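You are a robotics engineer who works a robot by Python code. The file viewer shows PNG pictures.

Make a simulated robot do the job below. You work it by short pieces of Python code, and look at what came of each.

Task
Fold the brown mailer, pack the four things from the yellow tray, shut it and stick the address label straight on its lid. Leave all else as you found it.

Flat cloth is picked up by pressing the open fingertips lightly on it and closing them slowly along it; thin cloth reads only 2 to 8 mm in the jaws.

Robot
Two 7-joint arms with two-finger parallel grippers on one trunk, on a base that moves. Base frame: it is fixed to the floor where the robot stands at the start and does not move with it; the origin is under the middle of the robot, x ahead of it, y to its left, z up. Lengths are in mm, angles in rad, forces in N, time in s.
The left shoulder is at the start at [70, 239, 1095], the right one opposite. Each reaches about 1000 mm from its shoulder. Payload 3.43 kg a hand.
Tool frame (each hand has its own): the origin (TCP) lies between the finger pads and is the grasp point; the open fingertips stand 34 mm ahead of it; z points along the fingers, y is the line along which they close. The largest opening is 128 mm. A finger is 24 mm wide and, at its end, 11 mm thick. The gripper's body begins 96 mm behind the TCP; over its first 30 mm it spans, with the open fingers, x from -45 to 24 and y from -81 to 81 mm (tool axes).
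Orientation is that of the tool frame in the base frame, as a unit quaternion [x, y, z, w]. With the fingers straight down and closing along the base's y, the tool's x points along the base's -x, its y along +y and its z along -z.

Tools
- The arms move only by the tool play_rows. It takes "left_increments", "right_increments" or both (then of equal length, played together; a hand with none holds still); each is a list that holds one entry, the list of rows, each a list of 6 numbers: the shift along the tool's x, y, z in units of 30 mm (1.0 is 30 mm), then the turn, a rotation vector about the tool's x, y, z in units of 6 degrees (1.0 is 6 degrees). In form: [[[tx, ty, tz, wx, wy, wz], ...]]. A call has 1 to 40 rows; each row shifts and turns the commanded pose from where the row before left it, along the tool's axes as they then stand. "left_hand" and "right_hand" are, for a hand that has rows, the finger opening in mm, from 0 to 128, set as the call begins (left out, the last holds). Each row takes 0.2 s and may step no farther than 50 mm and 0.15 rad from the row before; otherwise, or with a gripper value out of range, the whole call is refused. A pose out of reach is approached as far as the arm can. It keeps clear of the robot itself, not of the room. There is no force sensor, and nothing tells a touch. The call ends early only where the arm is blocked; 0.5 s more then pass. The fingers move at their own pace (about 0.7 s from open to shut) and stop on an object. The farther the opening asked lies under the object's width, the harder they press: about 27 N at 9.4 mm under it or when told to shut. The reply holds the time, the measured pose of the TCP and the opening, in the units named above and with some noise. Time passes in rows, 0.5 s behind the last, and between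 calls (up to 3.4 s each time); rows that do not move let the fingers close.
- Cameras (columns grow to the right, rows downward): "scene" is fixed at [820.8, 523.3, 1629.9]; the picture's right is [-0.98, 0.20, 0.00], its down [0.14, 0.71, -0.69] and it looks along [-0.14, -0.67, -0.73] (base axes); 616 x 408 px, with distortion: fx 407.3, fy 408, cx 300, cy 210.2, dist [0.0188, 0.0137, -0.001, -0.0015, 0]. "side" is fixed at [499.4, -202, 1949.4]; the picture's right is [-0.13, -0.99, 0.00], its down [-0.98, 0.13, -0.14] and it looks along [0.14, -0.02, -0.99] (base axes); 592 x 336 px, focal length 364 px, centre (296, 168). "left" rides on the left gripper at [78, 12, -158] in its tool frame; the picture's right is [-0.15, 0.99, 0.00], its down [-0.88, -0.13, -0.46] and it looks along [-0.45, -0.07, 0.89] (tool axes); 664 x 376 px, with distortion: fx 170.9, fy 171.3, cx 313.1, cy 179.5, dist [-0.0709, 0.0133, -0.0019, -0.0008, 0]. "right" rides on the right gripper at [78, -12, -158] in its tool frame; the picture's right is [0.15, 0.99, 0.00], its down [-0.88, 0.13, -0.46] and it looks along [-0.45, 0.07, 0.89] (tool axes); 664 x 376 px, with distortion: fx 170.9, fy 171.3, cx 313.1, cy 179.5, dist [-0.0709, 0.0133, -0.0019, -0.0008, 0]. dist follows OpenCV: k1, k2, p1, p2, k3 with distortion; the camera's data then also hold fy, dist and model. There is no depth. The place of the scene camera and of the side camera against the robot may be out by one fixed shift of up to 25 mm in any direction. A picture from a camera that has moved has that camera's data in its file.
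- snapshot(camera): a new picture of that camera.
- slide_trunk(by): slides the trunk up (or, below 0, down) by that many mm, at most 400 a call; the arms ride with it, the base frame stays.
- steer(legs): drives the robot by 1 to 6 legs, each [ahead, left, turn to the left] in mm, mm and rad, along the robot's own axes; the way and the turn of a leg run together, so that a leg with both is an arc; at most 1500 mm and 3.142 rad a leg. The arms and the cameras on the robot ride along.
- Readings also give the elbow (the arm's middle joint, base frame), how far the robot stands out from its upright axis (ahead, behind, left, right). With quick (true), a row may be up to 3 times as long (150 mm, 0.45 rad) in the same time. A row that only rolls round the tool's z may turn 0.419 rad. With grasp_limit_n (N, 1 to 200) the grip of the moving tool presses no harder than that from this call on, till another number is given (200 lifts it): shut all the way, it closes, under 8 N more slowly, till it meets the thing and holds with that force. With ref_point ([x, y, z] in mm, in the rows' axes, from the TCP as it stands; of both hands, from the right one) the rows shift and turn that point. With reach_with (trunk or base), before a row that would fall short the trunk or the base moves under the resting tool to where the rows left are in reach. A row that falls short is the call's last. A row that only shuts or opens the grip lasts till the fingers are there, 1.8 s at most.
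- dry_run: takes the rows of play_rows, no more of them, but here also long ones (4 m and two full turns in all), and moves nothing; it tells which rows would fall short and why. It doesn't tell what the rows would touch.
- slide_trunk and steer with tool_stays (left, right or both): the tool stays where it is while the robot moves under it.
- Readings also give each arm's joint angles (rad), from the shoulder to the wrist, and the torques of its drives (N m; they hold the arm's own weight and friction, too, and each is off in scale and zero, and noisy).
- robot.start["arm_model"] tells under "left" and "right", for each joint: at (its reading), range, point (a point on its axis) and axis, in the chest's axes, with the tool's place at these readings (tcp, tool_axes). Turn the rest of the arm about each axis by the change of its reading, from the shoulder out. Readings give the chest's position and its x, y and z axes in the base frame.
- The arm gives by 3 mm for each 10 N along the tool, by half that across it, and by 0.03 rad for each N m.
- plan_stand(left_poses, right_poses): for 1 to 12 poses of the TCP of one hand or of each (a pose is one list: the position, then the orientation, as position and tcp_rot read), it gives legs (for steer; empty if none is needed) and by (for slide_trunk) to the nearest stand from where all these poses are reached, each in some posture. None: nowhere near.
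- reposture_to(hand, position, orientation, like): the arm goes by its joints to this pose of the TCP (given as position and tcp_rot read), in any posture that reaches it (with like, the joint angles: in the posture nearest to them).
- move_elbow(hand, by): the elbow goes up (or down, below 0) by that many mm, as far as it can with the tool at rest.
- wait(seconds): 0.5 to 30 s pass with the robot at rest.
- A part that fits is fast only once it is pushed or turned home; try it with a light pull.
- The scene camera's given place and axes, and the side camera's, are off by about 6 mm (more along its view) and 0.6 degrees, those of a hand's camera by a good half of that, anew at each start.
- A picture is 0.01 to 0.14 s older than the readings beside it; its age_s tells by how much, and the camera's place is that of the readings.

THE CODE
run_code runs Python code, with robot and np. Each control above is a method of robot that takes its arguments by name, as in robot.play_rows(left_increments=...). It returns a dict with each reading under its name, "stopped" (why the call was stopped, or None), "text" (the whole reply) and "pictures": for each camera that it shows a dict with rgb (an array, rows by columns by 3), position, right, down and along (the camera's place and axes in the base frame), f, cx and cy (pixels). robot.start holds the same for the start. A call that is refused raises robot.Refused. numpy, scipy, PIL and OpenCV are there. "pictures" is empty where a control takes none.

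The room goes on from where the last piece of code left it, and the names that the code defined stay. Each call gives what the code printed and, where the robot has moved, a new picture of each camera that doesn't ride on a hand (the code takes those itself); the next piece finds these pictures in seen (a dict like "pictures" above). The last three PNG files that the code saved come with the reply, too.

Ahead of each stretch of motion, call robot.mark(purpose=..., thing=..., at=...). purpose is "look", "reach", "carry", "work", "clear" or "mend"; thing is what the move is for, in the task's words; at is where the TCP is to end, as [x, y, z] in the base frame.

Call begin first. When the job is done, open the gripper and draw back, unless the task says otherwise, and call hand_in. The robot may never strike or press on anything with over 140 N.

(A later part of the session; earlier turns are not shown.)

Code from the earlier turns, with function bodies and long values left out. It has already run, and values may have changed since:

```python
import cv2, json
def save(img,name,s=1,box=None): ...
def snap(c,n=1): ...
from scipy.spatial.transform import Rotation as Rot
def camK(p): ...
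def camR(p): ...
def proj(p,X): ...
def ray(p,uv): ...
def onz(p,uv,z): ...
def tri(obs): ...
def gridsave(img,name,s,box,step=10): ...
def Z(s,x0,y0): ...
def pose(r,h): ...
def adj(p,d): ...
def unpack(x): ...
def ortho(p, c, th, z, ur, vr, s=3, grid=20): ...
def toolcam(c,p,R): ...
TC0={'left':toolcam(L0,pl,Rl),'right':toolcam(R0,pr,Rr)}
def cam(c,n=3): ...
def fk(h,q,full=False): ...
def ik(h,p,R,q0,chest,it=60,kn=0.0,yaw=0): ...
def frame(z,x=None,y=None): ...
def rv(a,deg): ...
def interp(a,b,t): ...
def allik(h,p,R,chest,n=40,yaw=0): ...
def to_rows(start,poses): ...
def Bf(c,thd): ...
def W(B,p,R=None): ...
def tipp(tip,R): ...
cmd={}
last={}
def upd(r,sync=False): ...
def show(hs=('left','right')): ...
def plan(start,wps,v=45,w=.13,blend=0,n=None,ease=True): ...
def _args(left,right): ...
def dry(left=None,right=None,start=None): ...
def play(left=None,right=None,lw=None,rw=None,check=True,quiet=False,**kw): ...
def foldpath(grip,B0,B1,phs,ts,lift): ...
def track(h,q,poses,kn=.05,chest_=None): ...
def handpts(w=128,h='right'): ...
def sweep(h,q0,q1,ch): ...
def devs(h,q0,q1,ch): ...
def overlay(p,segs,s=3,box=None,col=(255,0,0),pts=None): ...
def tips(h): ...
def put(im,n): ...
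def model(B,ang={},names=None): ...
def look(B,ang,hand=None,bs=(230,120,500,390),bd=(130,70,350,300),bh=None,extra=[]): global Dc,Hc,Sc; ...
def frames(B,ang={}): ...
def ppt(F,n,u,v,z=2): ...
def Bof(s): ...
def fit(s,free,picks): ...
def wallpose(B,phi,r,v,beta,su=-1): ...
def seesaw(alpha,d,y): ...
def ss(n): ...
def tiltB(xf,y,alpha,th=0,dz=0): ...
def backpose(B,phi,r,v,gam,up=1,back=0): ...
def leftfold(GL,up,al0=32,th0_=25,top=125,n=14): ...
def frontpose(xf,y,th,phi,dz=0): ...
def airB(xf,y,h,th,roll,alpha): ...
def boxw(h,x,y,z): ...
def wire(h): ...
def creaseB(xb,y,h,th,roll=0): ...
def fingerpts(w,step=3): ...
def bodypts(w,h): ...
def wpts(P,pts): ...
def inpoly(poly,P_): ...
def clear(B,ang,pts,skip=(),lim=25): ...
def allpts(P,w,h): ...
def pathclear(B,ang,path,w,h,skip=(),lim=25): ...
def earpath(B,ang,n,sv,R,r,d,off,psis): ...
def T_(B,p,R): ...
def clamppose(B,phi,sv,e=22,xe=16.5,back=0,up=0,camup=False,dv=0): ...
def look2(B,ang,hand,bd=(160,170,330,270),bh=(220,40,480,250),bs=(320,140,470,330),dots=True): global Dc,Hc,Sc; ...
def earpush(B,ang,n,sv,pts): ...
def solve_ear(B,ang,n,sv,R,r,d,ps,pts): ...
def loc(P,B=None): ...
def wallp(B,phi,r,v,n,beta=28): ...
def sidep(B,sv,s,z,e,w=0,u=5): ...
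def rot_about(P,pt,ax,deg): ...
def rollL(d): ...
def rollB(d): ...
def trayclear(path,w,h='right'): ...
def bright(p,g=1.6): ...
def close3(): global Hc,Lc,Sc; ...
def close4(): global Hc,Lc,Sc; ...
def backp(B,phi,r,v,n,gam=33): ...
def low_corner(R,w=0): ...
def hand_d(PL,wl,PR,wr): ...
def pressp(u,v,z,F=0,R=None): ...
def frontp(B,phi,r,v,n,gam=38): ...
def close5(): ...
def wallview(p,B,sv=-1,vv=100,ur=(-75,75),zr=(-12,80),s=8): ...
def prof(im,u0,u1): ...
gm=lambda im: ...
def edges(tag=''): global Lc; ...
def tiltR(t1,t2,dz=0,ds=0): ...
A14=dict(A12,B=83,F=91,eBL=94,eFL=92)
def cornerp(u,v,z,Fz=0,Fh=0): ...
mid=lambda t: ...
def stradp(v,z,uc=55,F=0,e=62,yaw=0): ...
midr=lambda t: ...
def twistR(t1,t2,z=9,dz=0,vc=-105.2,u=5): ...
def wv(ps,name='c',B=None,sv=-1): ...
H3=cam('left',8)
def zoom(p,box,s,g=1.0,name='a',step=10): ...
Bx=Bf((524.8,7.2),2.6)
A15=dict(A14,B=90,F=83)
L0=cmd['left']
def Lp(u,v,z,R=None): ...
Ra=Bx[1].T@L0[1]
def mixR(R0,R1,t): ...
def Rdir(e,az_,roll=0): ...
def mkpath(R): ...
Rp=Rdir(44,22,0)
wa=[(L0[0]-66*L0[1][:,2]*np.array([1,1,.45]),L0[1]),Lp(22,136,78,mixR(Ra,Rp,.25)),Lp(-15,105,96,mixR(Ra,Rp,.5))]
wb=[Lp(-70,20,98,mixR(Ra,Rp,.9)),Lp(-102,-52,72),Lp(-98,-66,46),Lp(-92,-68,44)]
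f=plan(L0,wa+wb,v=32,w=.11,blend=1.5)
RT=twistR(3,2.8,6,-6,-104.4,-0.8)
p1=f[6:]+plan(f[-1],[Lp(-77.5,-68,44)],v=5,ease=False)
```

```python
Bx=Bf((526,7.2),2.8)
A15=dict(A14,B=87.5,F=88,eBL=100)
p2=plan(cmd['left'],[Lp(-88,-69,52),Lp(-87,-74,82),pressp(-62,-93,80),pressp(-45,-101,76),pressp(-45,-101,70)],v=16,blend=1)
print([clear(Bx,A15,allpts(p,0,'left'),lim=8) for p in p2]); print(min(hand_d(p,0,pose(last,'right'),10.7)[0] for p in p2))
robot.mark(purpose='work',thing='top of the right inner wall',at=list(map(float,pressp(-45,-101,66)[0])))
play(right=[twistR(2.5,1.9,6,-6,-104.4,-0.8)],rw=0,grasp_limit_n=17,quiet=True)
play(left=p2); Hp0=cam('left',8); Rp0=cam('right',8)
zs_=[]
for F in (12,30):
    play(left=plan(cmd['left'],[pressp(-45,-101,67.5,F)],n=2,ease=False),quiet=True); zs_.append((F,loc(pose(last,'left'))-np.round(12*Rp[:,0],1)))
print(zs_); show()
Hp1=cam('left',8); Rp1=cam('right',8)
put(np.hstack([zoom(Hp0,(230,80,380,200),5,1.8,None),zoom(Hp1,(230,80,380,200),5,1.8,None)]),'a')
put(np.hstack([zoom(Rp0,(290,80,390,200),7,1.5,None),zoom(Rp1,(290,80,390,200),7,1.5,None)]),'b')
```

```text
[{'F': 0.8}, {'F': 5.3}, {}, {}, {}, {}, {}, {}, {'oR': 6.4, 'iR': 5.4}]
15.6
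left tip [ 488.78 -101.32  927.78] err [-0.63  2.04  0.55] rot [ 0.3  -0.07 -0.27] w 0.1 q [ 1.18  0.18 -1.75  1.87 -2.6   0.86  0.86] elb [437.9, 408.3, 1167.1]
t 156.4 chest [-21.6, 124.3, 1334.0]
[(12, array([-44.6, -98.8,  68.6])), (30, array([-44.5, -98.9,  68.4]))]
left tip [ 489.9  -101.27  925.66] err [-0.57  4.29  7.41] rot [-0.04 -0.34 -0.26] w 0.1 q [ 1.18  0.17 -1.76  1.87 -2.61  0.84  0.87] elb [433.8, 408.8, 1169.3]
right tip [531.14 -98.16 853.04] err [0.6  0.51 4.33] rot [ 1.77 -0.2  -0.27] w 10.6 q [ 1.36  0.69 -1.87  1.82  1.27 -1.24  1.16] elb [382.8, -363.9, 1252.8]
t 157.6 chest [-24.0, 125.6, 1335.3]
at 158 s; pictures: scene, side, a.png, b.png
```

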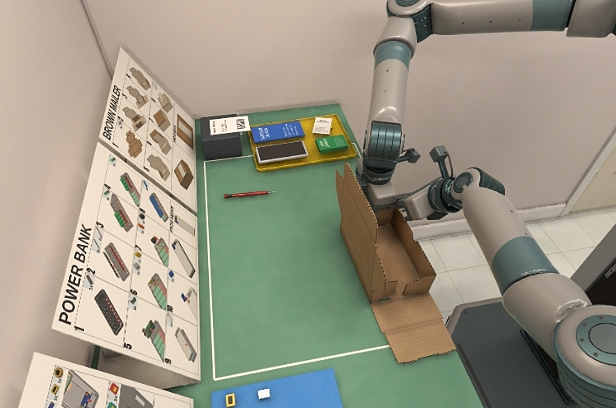

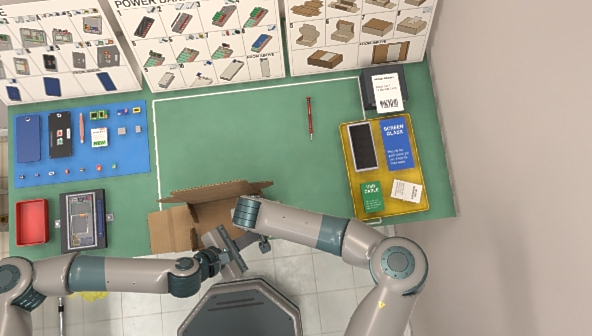

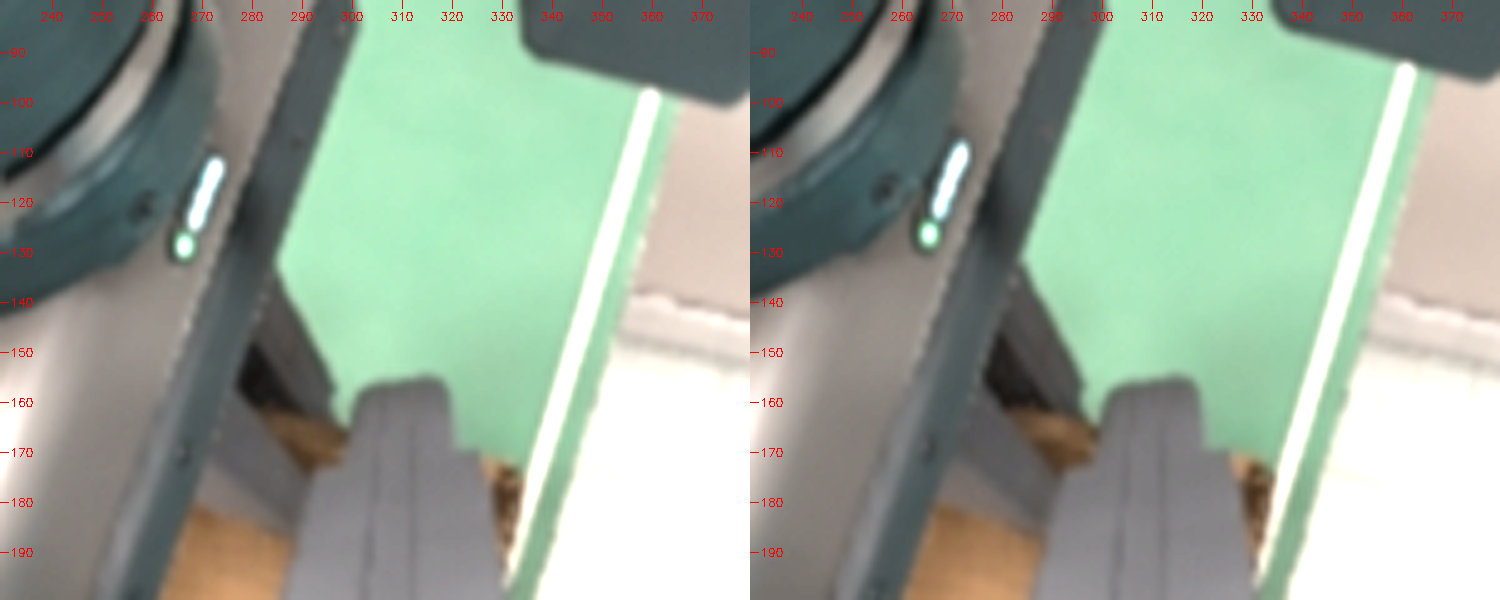

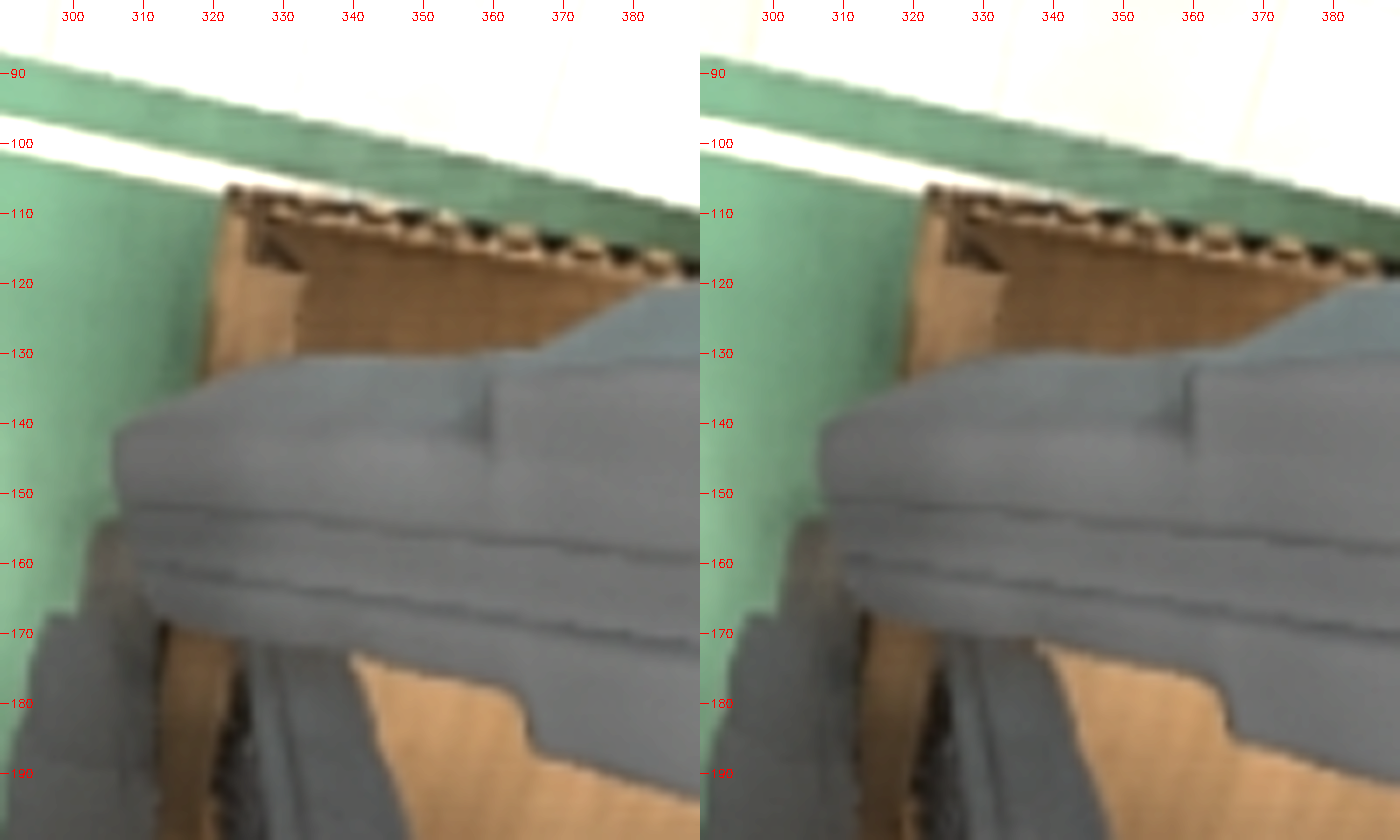

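```python
def edgeL(): return loc(pose(last,'left'))-np.round(12*Rp[:,0],1)
robot.mark(purpose='work',thing='top of the right inner wall',at=list(map(float,pressp(-45,-101,66)[0])))
play(left=plan(cmd['left'],[pressp(-45,-101,67.5,52)],n=3,ease=False),right=plan(cmd['right'],[twistR(2.5,1.0,6,-6,-104.4,-0.8)],n=3),rw=0,grasp_limit_n=9); print(edgeL())
if edgeL()[2]>66.8:
    play(left=plan(cmd['left'],[pressp(-45,-101,67.5,76)],n=3,ease=False)); print(edgeL())
Rp2=cam('right',8)
put(np.hstack([zoom(Rp1,(290,80,390,200),7,1.5,None),zoom(Rp2,(290,80,390,200),7,1.5,None)]),'b')
```

```text
left tip [ 489.74 -101.37  923.47] err [-1.46  5.78  9.99] rot [-0.27 -0.49 -0.31] w 0.1 q [ 1.18  0.18 -1.75  1.86 -2.62  0.84  0.87] elb [434.6, 406.5, 1162.3]
right tip [530.11 -97.72 853.64] err [-0.5   1.01  4.93] rot [ 0.76 -0.35  0.08] w 11.0 q [ 1.36  0.69 -1.87  1.81  1.27 -1.24  1.16] elb [385.6, -364.4, 1254.0]
t 158.6 chest [-23.6, 126.6, 1334.2]
[-44.6 -99.   66.2]
at 159 s; pictures: scene, side, b.png
```

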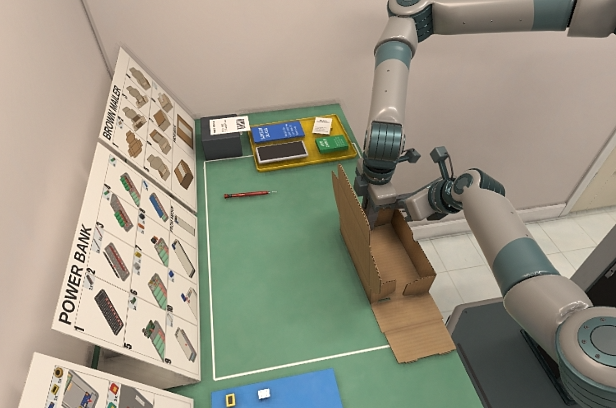

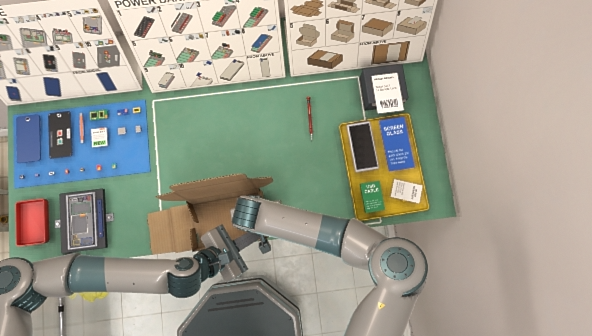

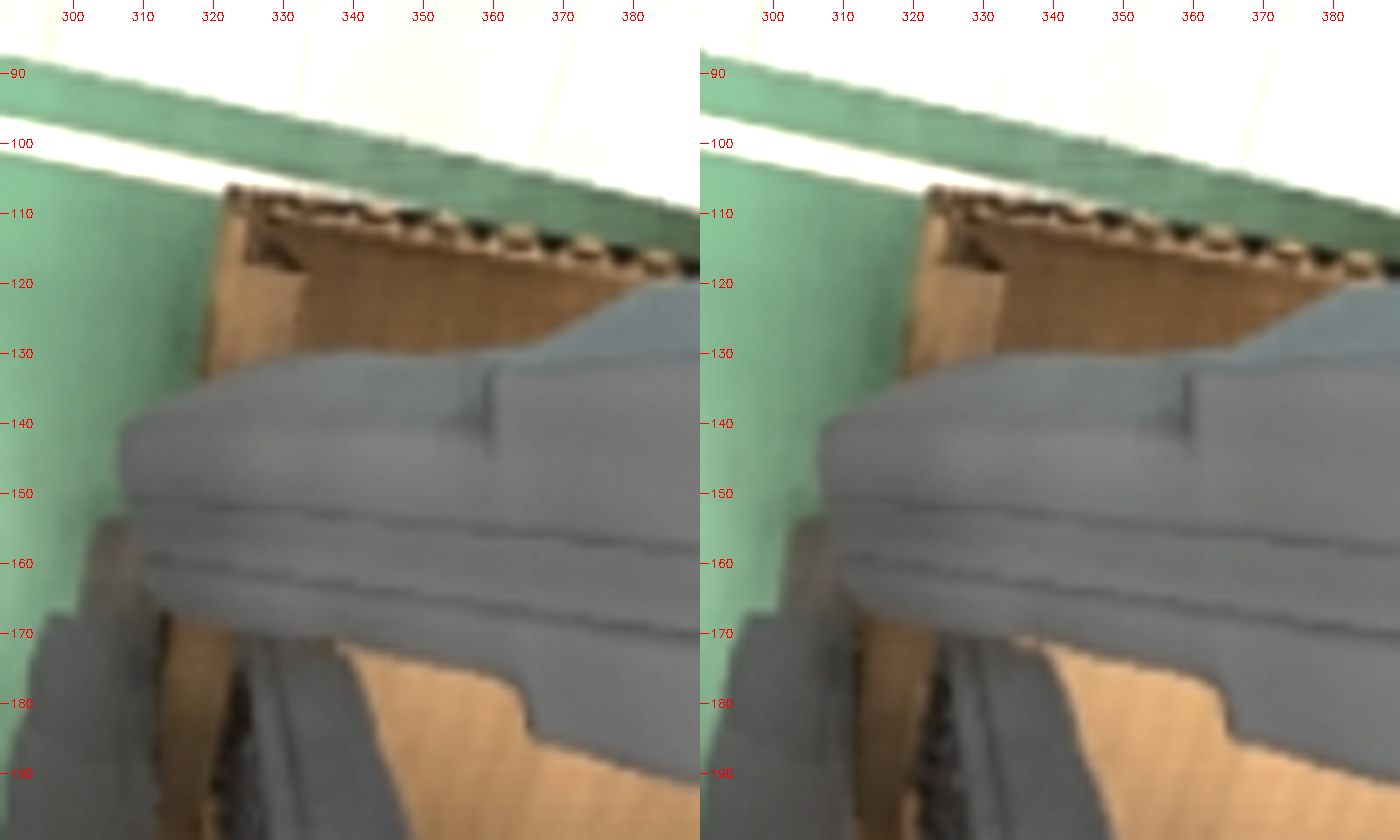

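```python
look(Bx,dict(A15,B=84),None)
Hp2=cam('left',8)
put(np.vstack([np.hstack([zoom(p,(230,130,380,260),5,1.8,None) for p in (Hp1,Hp2)])]),'c')
print(Hp0['position'],Hp1['position'],Hp2['position'])
def shift(a,b,box):
    x0,y0,x1,y1=box; A_=cv2.cvtColor(a['rgb'],cv2.COLOR_RGB2GRAY).astype(np.float32); B_=cv2.cvtColor(b['rgb'],cv2.COLOR_RGB2GRAY).astype(np.float32)
    M=np.array([[1,0,x0],[0,1,y0]],np.float32); cc,M=cv2.findTransformECC(A_[y0:y1,x0:x1],B_,M,cv2.MOTION_TRANSLATION,(3,100,1e-6),None,1); return round(cc,3),np.round(M[:,2]-[x0,y0],2)
for nm,bx in [('tableline',(290,90,318,104)),('frontwall',(340,104,380,118)),('stripcorner',(326,114,338,124)),('outercorner',(318,102,328,112)),('Lfinger',(302,128,368,165))]:
    print(nm,shift(Rp0,Rp1,bx),shift(Rp1,Rp2,bx))
```

```text
[ 442.56  -32.85 1109.32] [ 440.95  -31.88 1107.13] [ 441.77  -31.23 1105.94]
tableline (0.999, array([-0.47, -0.01])) (0.999, array([ 0.58, -0.02]))
frontwall (0.997, array([-0.03,  0.  ])) (0.99, array([0.1 , 0.24]))
stripcorner (0.998, array([0.05, 0.08])) (0.989, array([0.15, 0.27]))
outercorner (0.998, array([-0.05,  0.08])) (0.996, array([0.36, 0.07]))
Lfinger (0.973, array([ 0.2 , -0.67])) (0.991, array([0.14, 0.06]))
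at 159 s; pictures: a.png, b.png, c.png
```

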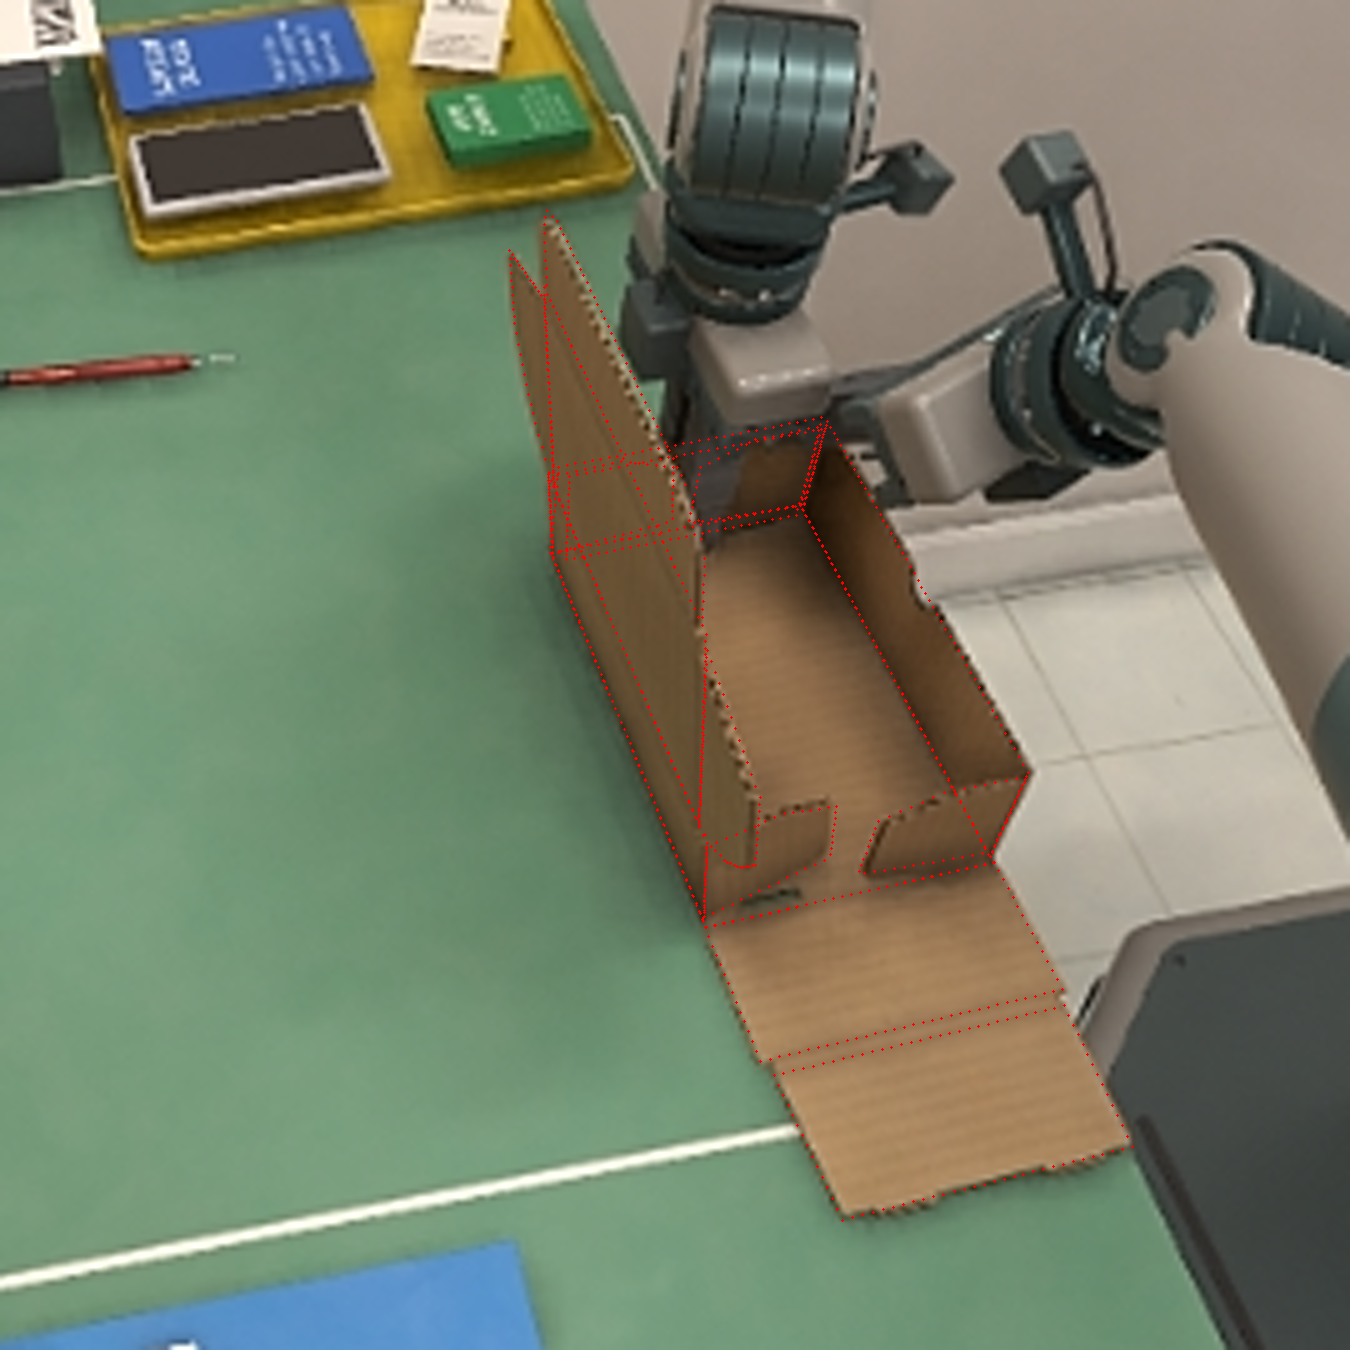

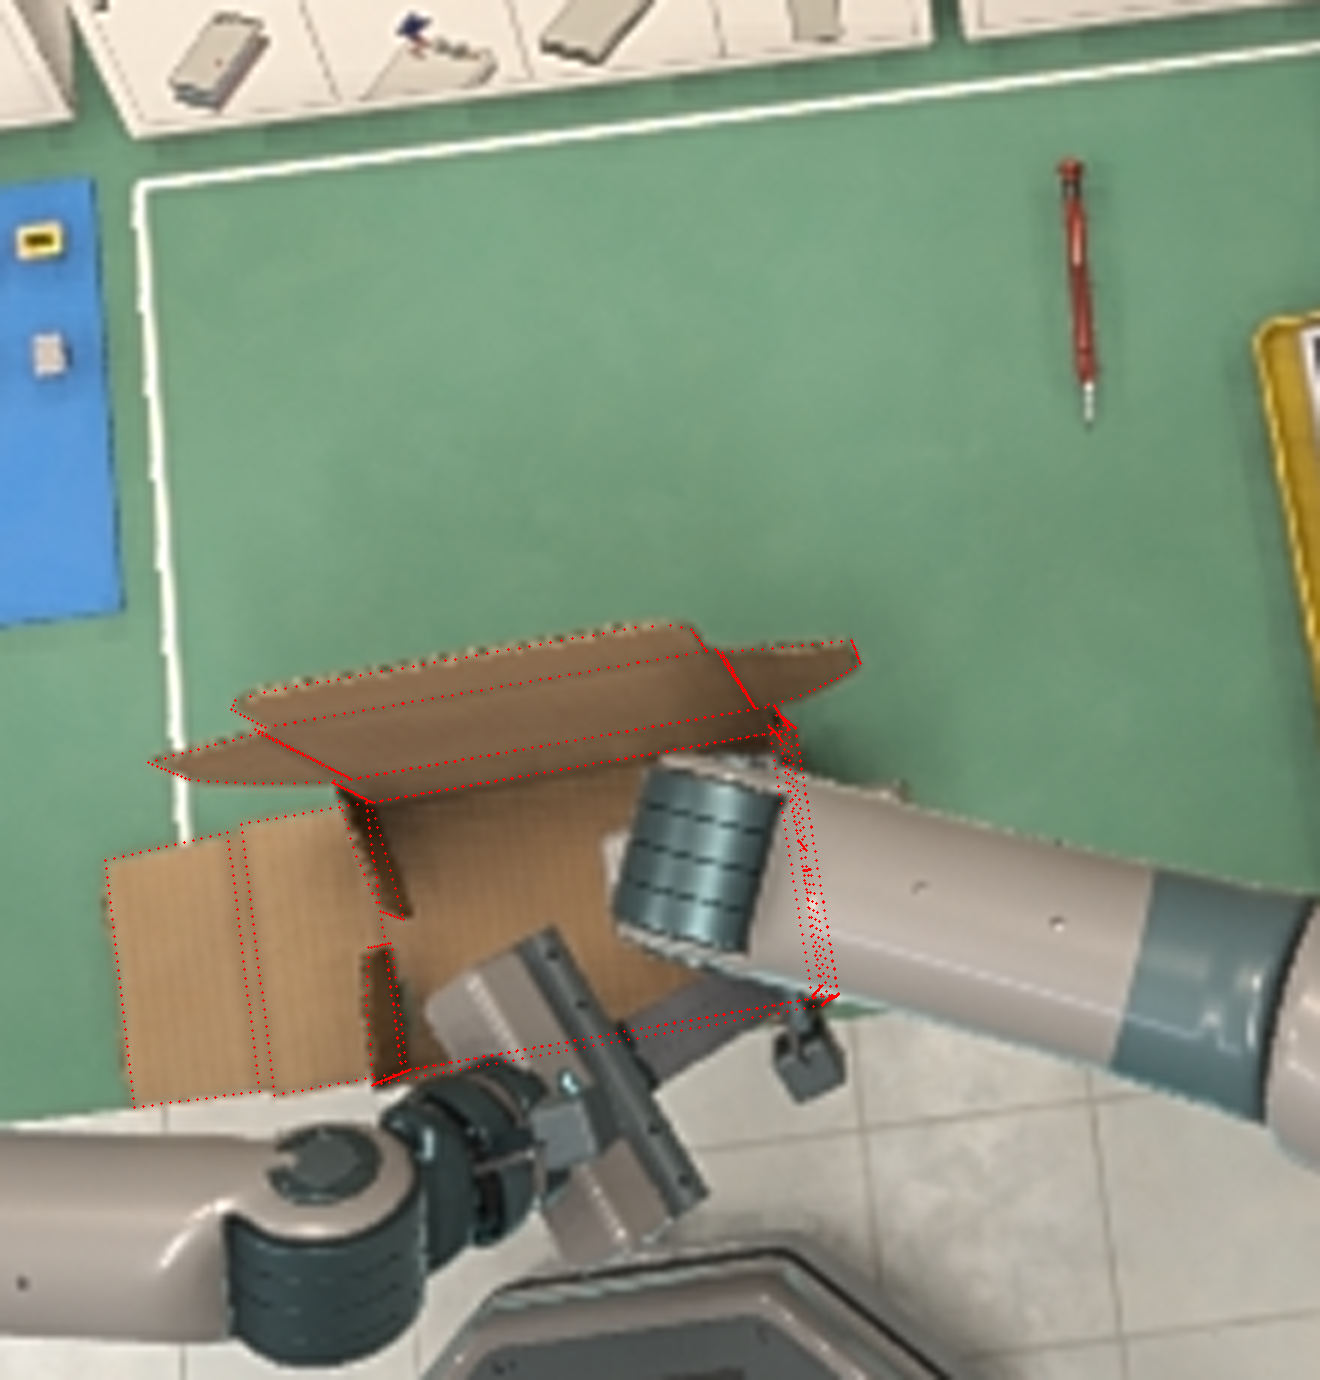

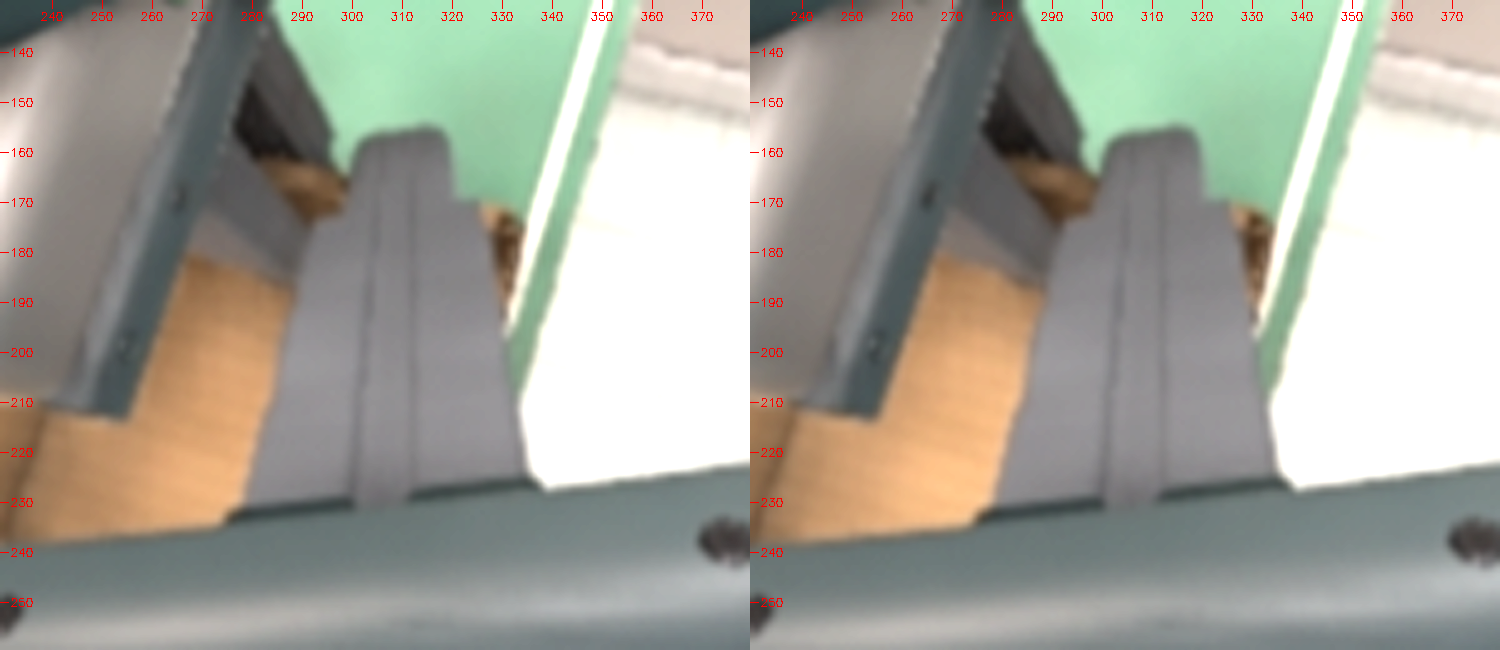

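```python
def tcp_avg(h,n=12):
    ps=[]
    for i in range(n):
        r=robot.snapshot(camera=h)
        ps.append(r['pictures'][h])
    out=[]
    for p in ps:
        Rt=camR(p).T@TC0[h][1]; out.append((np.array(p['position'])-Rt@TC0[h][0],Rt))
    P_=np.array([o[0] for o in out]); Rm=Rot.from_matrix(np.array([o[1] for o in out])).mean().as_matrix()
    return (P_.mean(0),Rm),P_.std(0)
P1,sd=tcp_avg('left'); print(loc(P1)-12*Rp[:,0],sd)
S1=cam('scene',10)
play(left=plan(cmd['left'],[pressp(-45,-100.5,66.2,70)],n=3,ease=False))
P2,sd=tcp_avg('left'); print(loc(P2)-12*Rp[:,0],sd)
S2=cam('scene',10)
print('hand',shift(S1,S2,(402,195,425,220)),'lid',shift(S1,S2,(325,160,350,190)))
```

```text
[-45.02 -99.37  67.17] [0. 0. 0.]
left tip [ 489.76 -101.37  923.24] err [-1.9   6.61 14.99] rot [-0.47 -0.42 -0.44] w 0.1 q [ 1.17  0.18 -1.75  1.86 -2.62  0.83  0.86] elb [433.8, 407.5, 1160.9]
t 159.2 chest [-24.8, 127.1, 1333.6]
[-45.32 -98.97  66.87] [0. 0. 0.]
hand (0.981, array([0.01, 0.58])) lid (0.975, array([0.13, 0.01]))
at 160 s; pictures: scene, side
```

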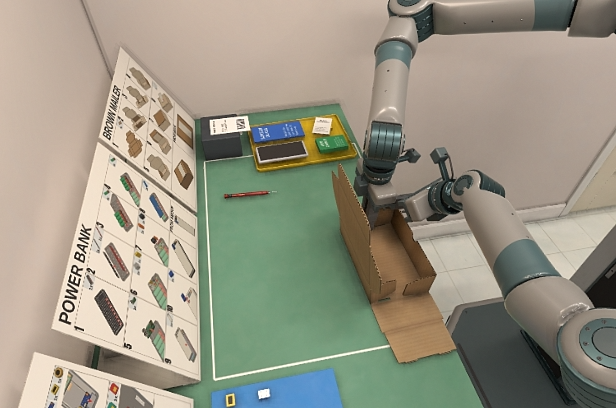

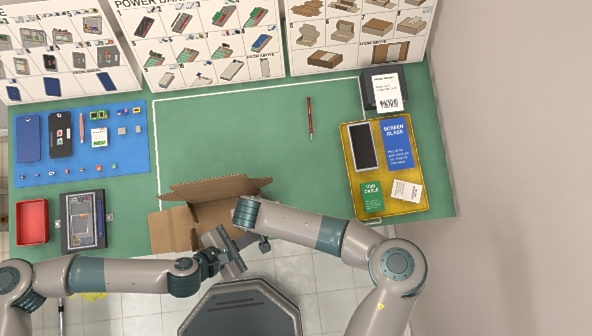

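```python
Lstart=sidep(Bx,1,152,24,35)
Rs=Bx[1].T@Lstart[1]
wl=[pressp(-45,-99,84),Lp(-38,-55,100,mixR(Rp,Rs,.06)),Lp(-28,5,104,mixR(Rp,Rs,.22))]
wl2=[Lp(-14,120,108,mixR(Rp,Rs,.6)),Lp(0,240,80,mixR(Rp,Rs,.92)),Lp(5,282,36,Rs),Lstart]
fl=plan(cmd['left'],wl+wl2,v=40,w=.13,blend=1.5)
Q,er,mg,dq,EL=track('left',np.array(last['left_joint angles']),fl); print(np.round(Q,2),er,mg); print(len(fl),[tuple(map(float,loc(p))) for p in fl]); print(dry(left=fl))
A15['B']=84
print([clear(Bx,A15,allpts(p,0,'left'),lim=15) for p in fl])
```

```text
[[ 1.15  0.16 -1.73  1.83 -2.59  0.84  0.83]
 [ 1.17  0.21 -1.71  1.89 -2.57  0.86  0.79]
 [ 1.18  0.3  -1.71  1.97 -2.57  0.83  0.69]
 [ 1.19  0.39 -1.72  2.01 -2.57  0.76  0.55]
 [ 1.2   0.46 -1.73  2.03 -2.56  0.69  0.39]
 [ 1.2   0.52 -1.75  2.05 -2.54  0.62  0.23]
 [ 1.22  0.58 -1.77  2.05 -2.51  0.54  0.06]
 [ 1.24  0.63 -1.81  2.05 -2.46  0.45 -0.12]
 [ 1.29  0.68 -1.86  2.04 -2.39  0.36 -0.3 ]
 [ 1.36  0.71 -1.95  2.03 -2.31  0.25 -0.49]
 [ 1.46  0.73 -2.1   2.   -2.23  0.12 -0.68]
 [ 1.58  0.71 -2.3   1.97 -2.19 -0.06 -0.81]
 [ 1.66  0.69 -2.45  1.92 -2.25 -0.21 -0.86]
 [ 1.7   0.68 -2.55  1.87 -2.35 -0.32 -0.89]
 [ 1.7   0.71 -2.57  1.82 -2.54 -0.39 -0.86]
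 [ 1.65  0.73 -2.57  1.73 -2.68 -0.48 -0.88]
 [ 1.59  0.72 -2.57  1.66 -2.69 -0.52 -0.95]
 [ 1.57  0.7  -2.56  1.65 -2.66 -0.5  -0.97]] 0.020027441278177377 0.0
18 [(-40.7, -110.7, 72.1), (-40.7, -94.3, 91.7), (-37.6, -56.3, 99.4), (-33.2, -26.5, 101.9), (-29.0, -0.8, 103.6), (-25.8, 21.8, 104.7), (-23.1, 42.8, 105.5), (-20.5, 63.9, 106.3), (-18.0, 85.1, 107.0), (-15.5, 106.3, 107.6), (-12.9, 129.5, 105.5), (-9.8, 155.4, 99.9), (-6.8, 181.5, 93.8), (-3.7, 207.7, 87.7), (-0.6, 234.8, 79.1), (2.9, 264.2, 54.6), (5.0, 271.7, 30.6), (5.0, 260.5, 24.0)]
every row is in reach
[{'F': 13.3, 'eFR': 1.8, 'oR': 1.5, 'iR': 0.6}, {}, {}, {}, {}, {}, {}, {}, {}, {}, {}, {}, {}, {}, {}, {}, {}, {'table': 15.0}]
at 160 s; pictures: scene, side
```

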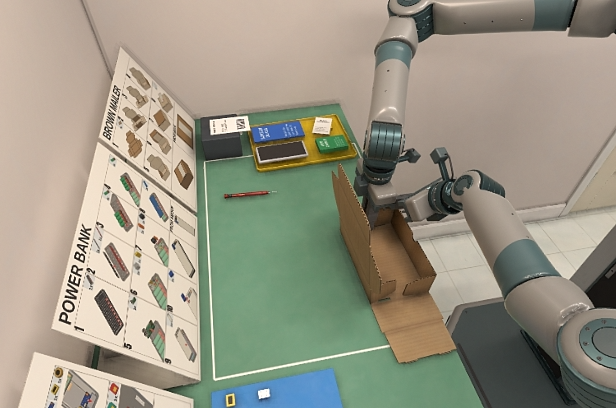

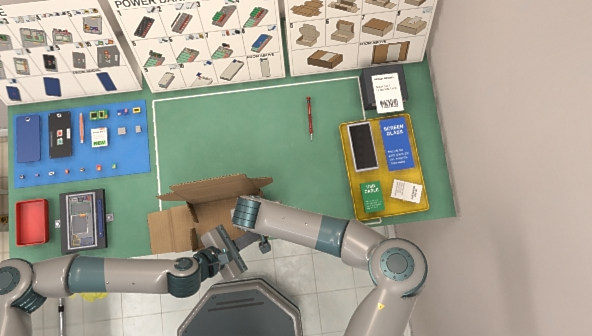

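```python
robot.mark(purpose='reach',thing='left side panel of the mailer',at=list(map(float,Lstart[0])))
play(left=[interp(cmd['left'],fl[0],.5)]+fl[:5])
H4=cam('left',10)
wv([H4],'a'); zoom(H4,(220,40,400,200),7,1.8,'b')
im=[np.clip(wallview(p,B_,-1,s=6)[0].astype(float)*2.2,0,255).astype(np.uint8) for p,B_ in((H3,Bf((524.8,7.2),2.7)),(H4,Bx))]; put(np.vstack(im),'a')
```

```text
left tip [497.09   7.24 953.63] err [0.1  2.27 1.38] rot [ 0.08 -0.08 -0.29] w 0.1 q [ 1.29  0.46 -1.85  2.06 -2.65  0.65  0.54] elb [424.5, 526.0, 1217.1]
t 161.4 chest [-21.7, 124.8, 1335.9]
at 161 s; pictures: scene, side, b.png, a.png
```

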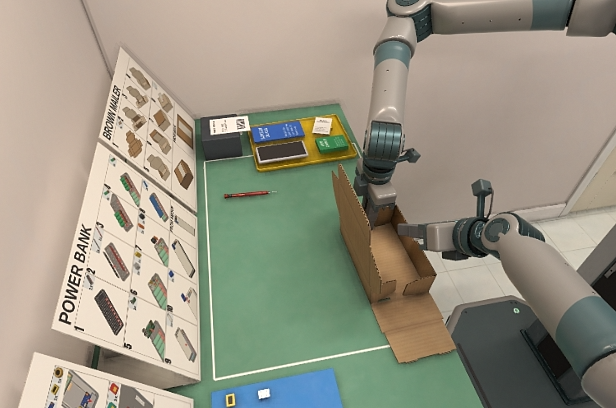

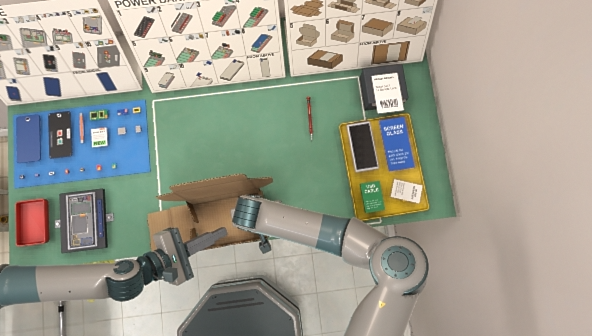

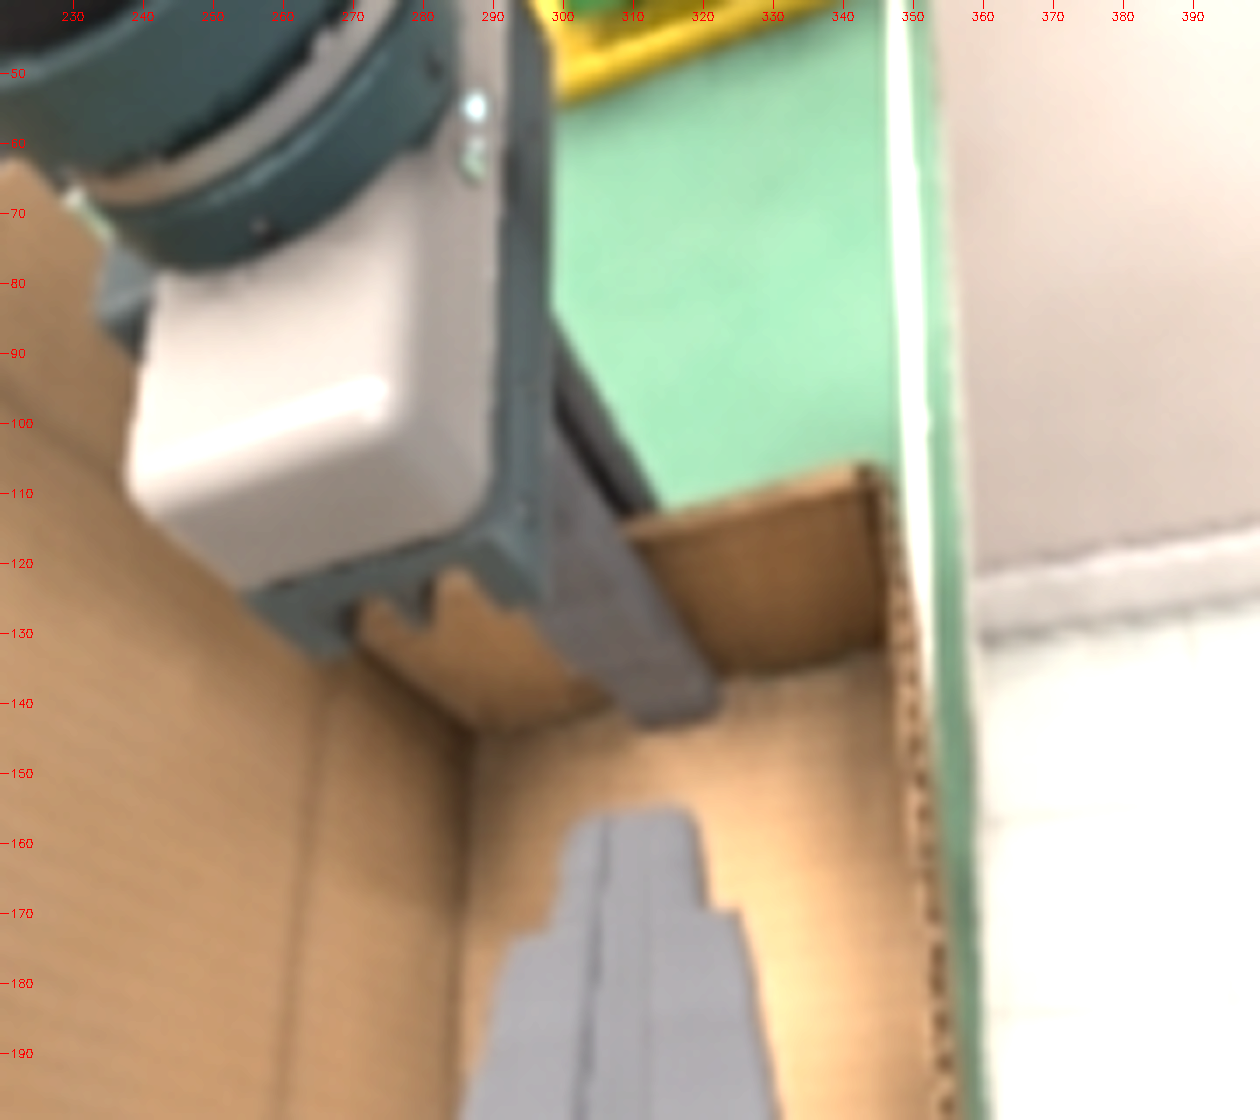

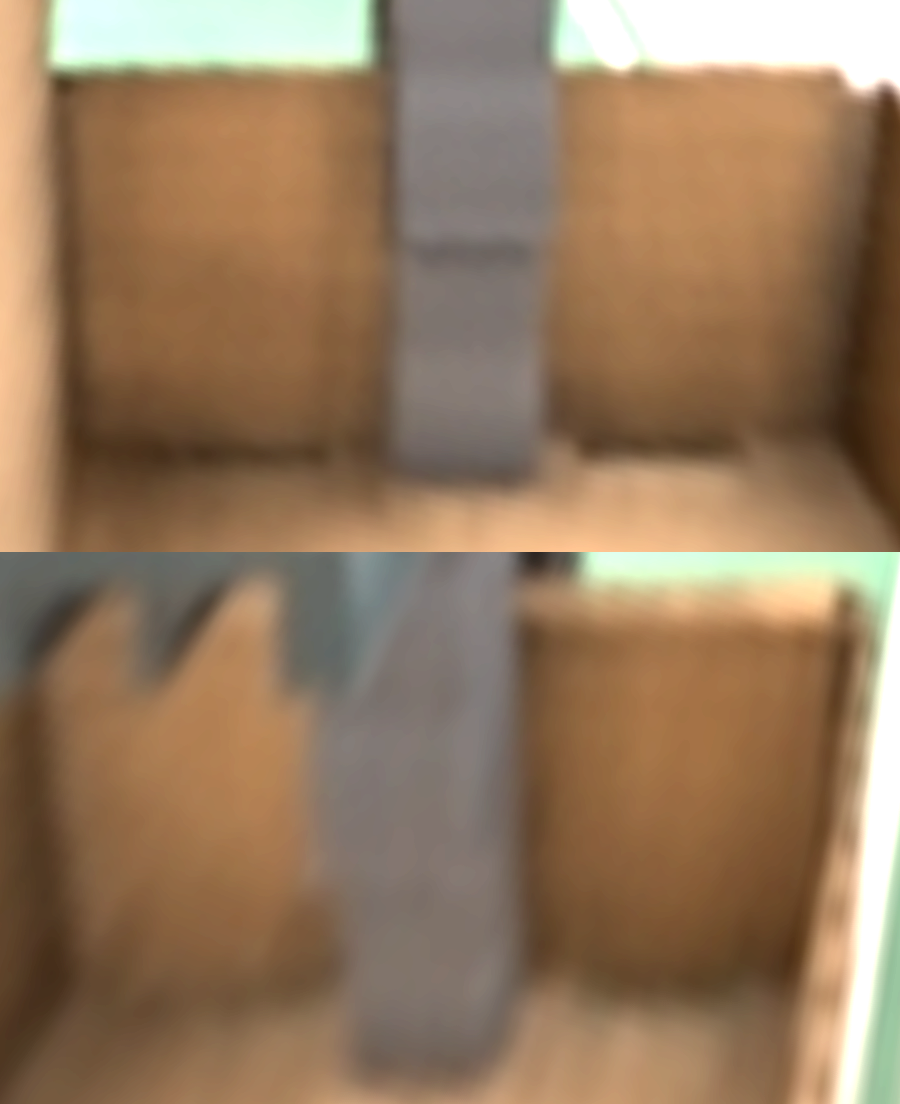

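```python
RN=twistR(0,0,7,0,-105,-0.8)
robot.mark(purpose='work',thing='right inner wall of the mailer (check that it holds)',at=list(map(float,RN[0])))
play(right=plan(cmd['right'],[RN],n=2),quiet=True)
play(right=[RN]*2,rw=24)
H5=cam('left',10); R5=cam('right',8)
put(np.hstack([zoom(p,(260,80,370,170),7,1.8,None) for p in (H4,H5)]),'a'); zoom(R5,(270,80,400,230),7,1.5,'b'); put(overlay(cam('scene'),list(model(Bx,A15).values()),5,(300,140,470,380)),'c')
```

```text
right tip [530.3  -99.14 854.7 ] err [-0.03 -1.29 -1.  ] rot [-0.23 -0.01 -0.16] w 24.4 q [ 1.36  0.72 -1.85  1.82  1.29 -1.22  1.13] elb [375.9, -374.2, 1258.7]
t 163.3 chest [-20.9, 123.7, 1335.8]
at 163 s; pictures: scene, side, a.png, b.png, c.png
```

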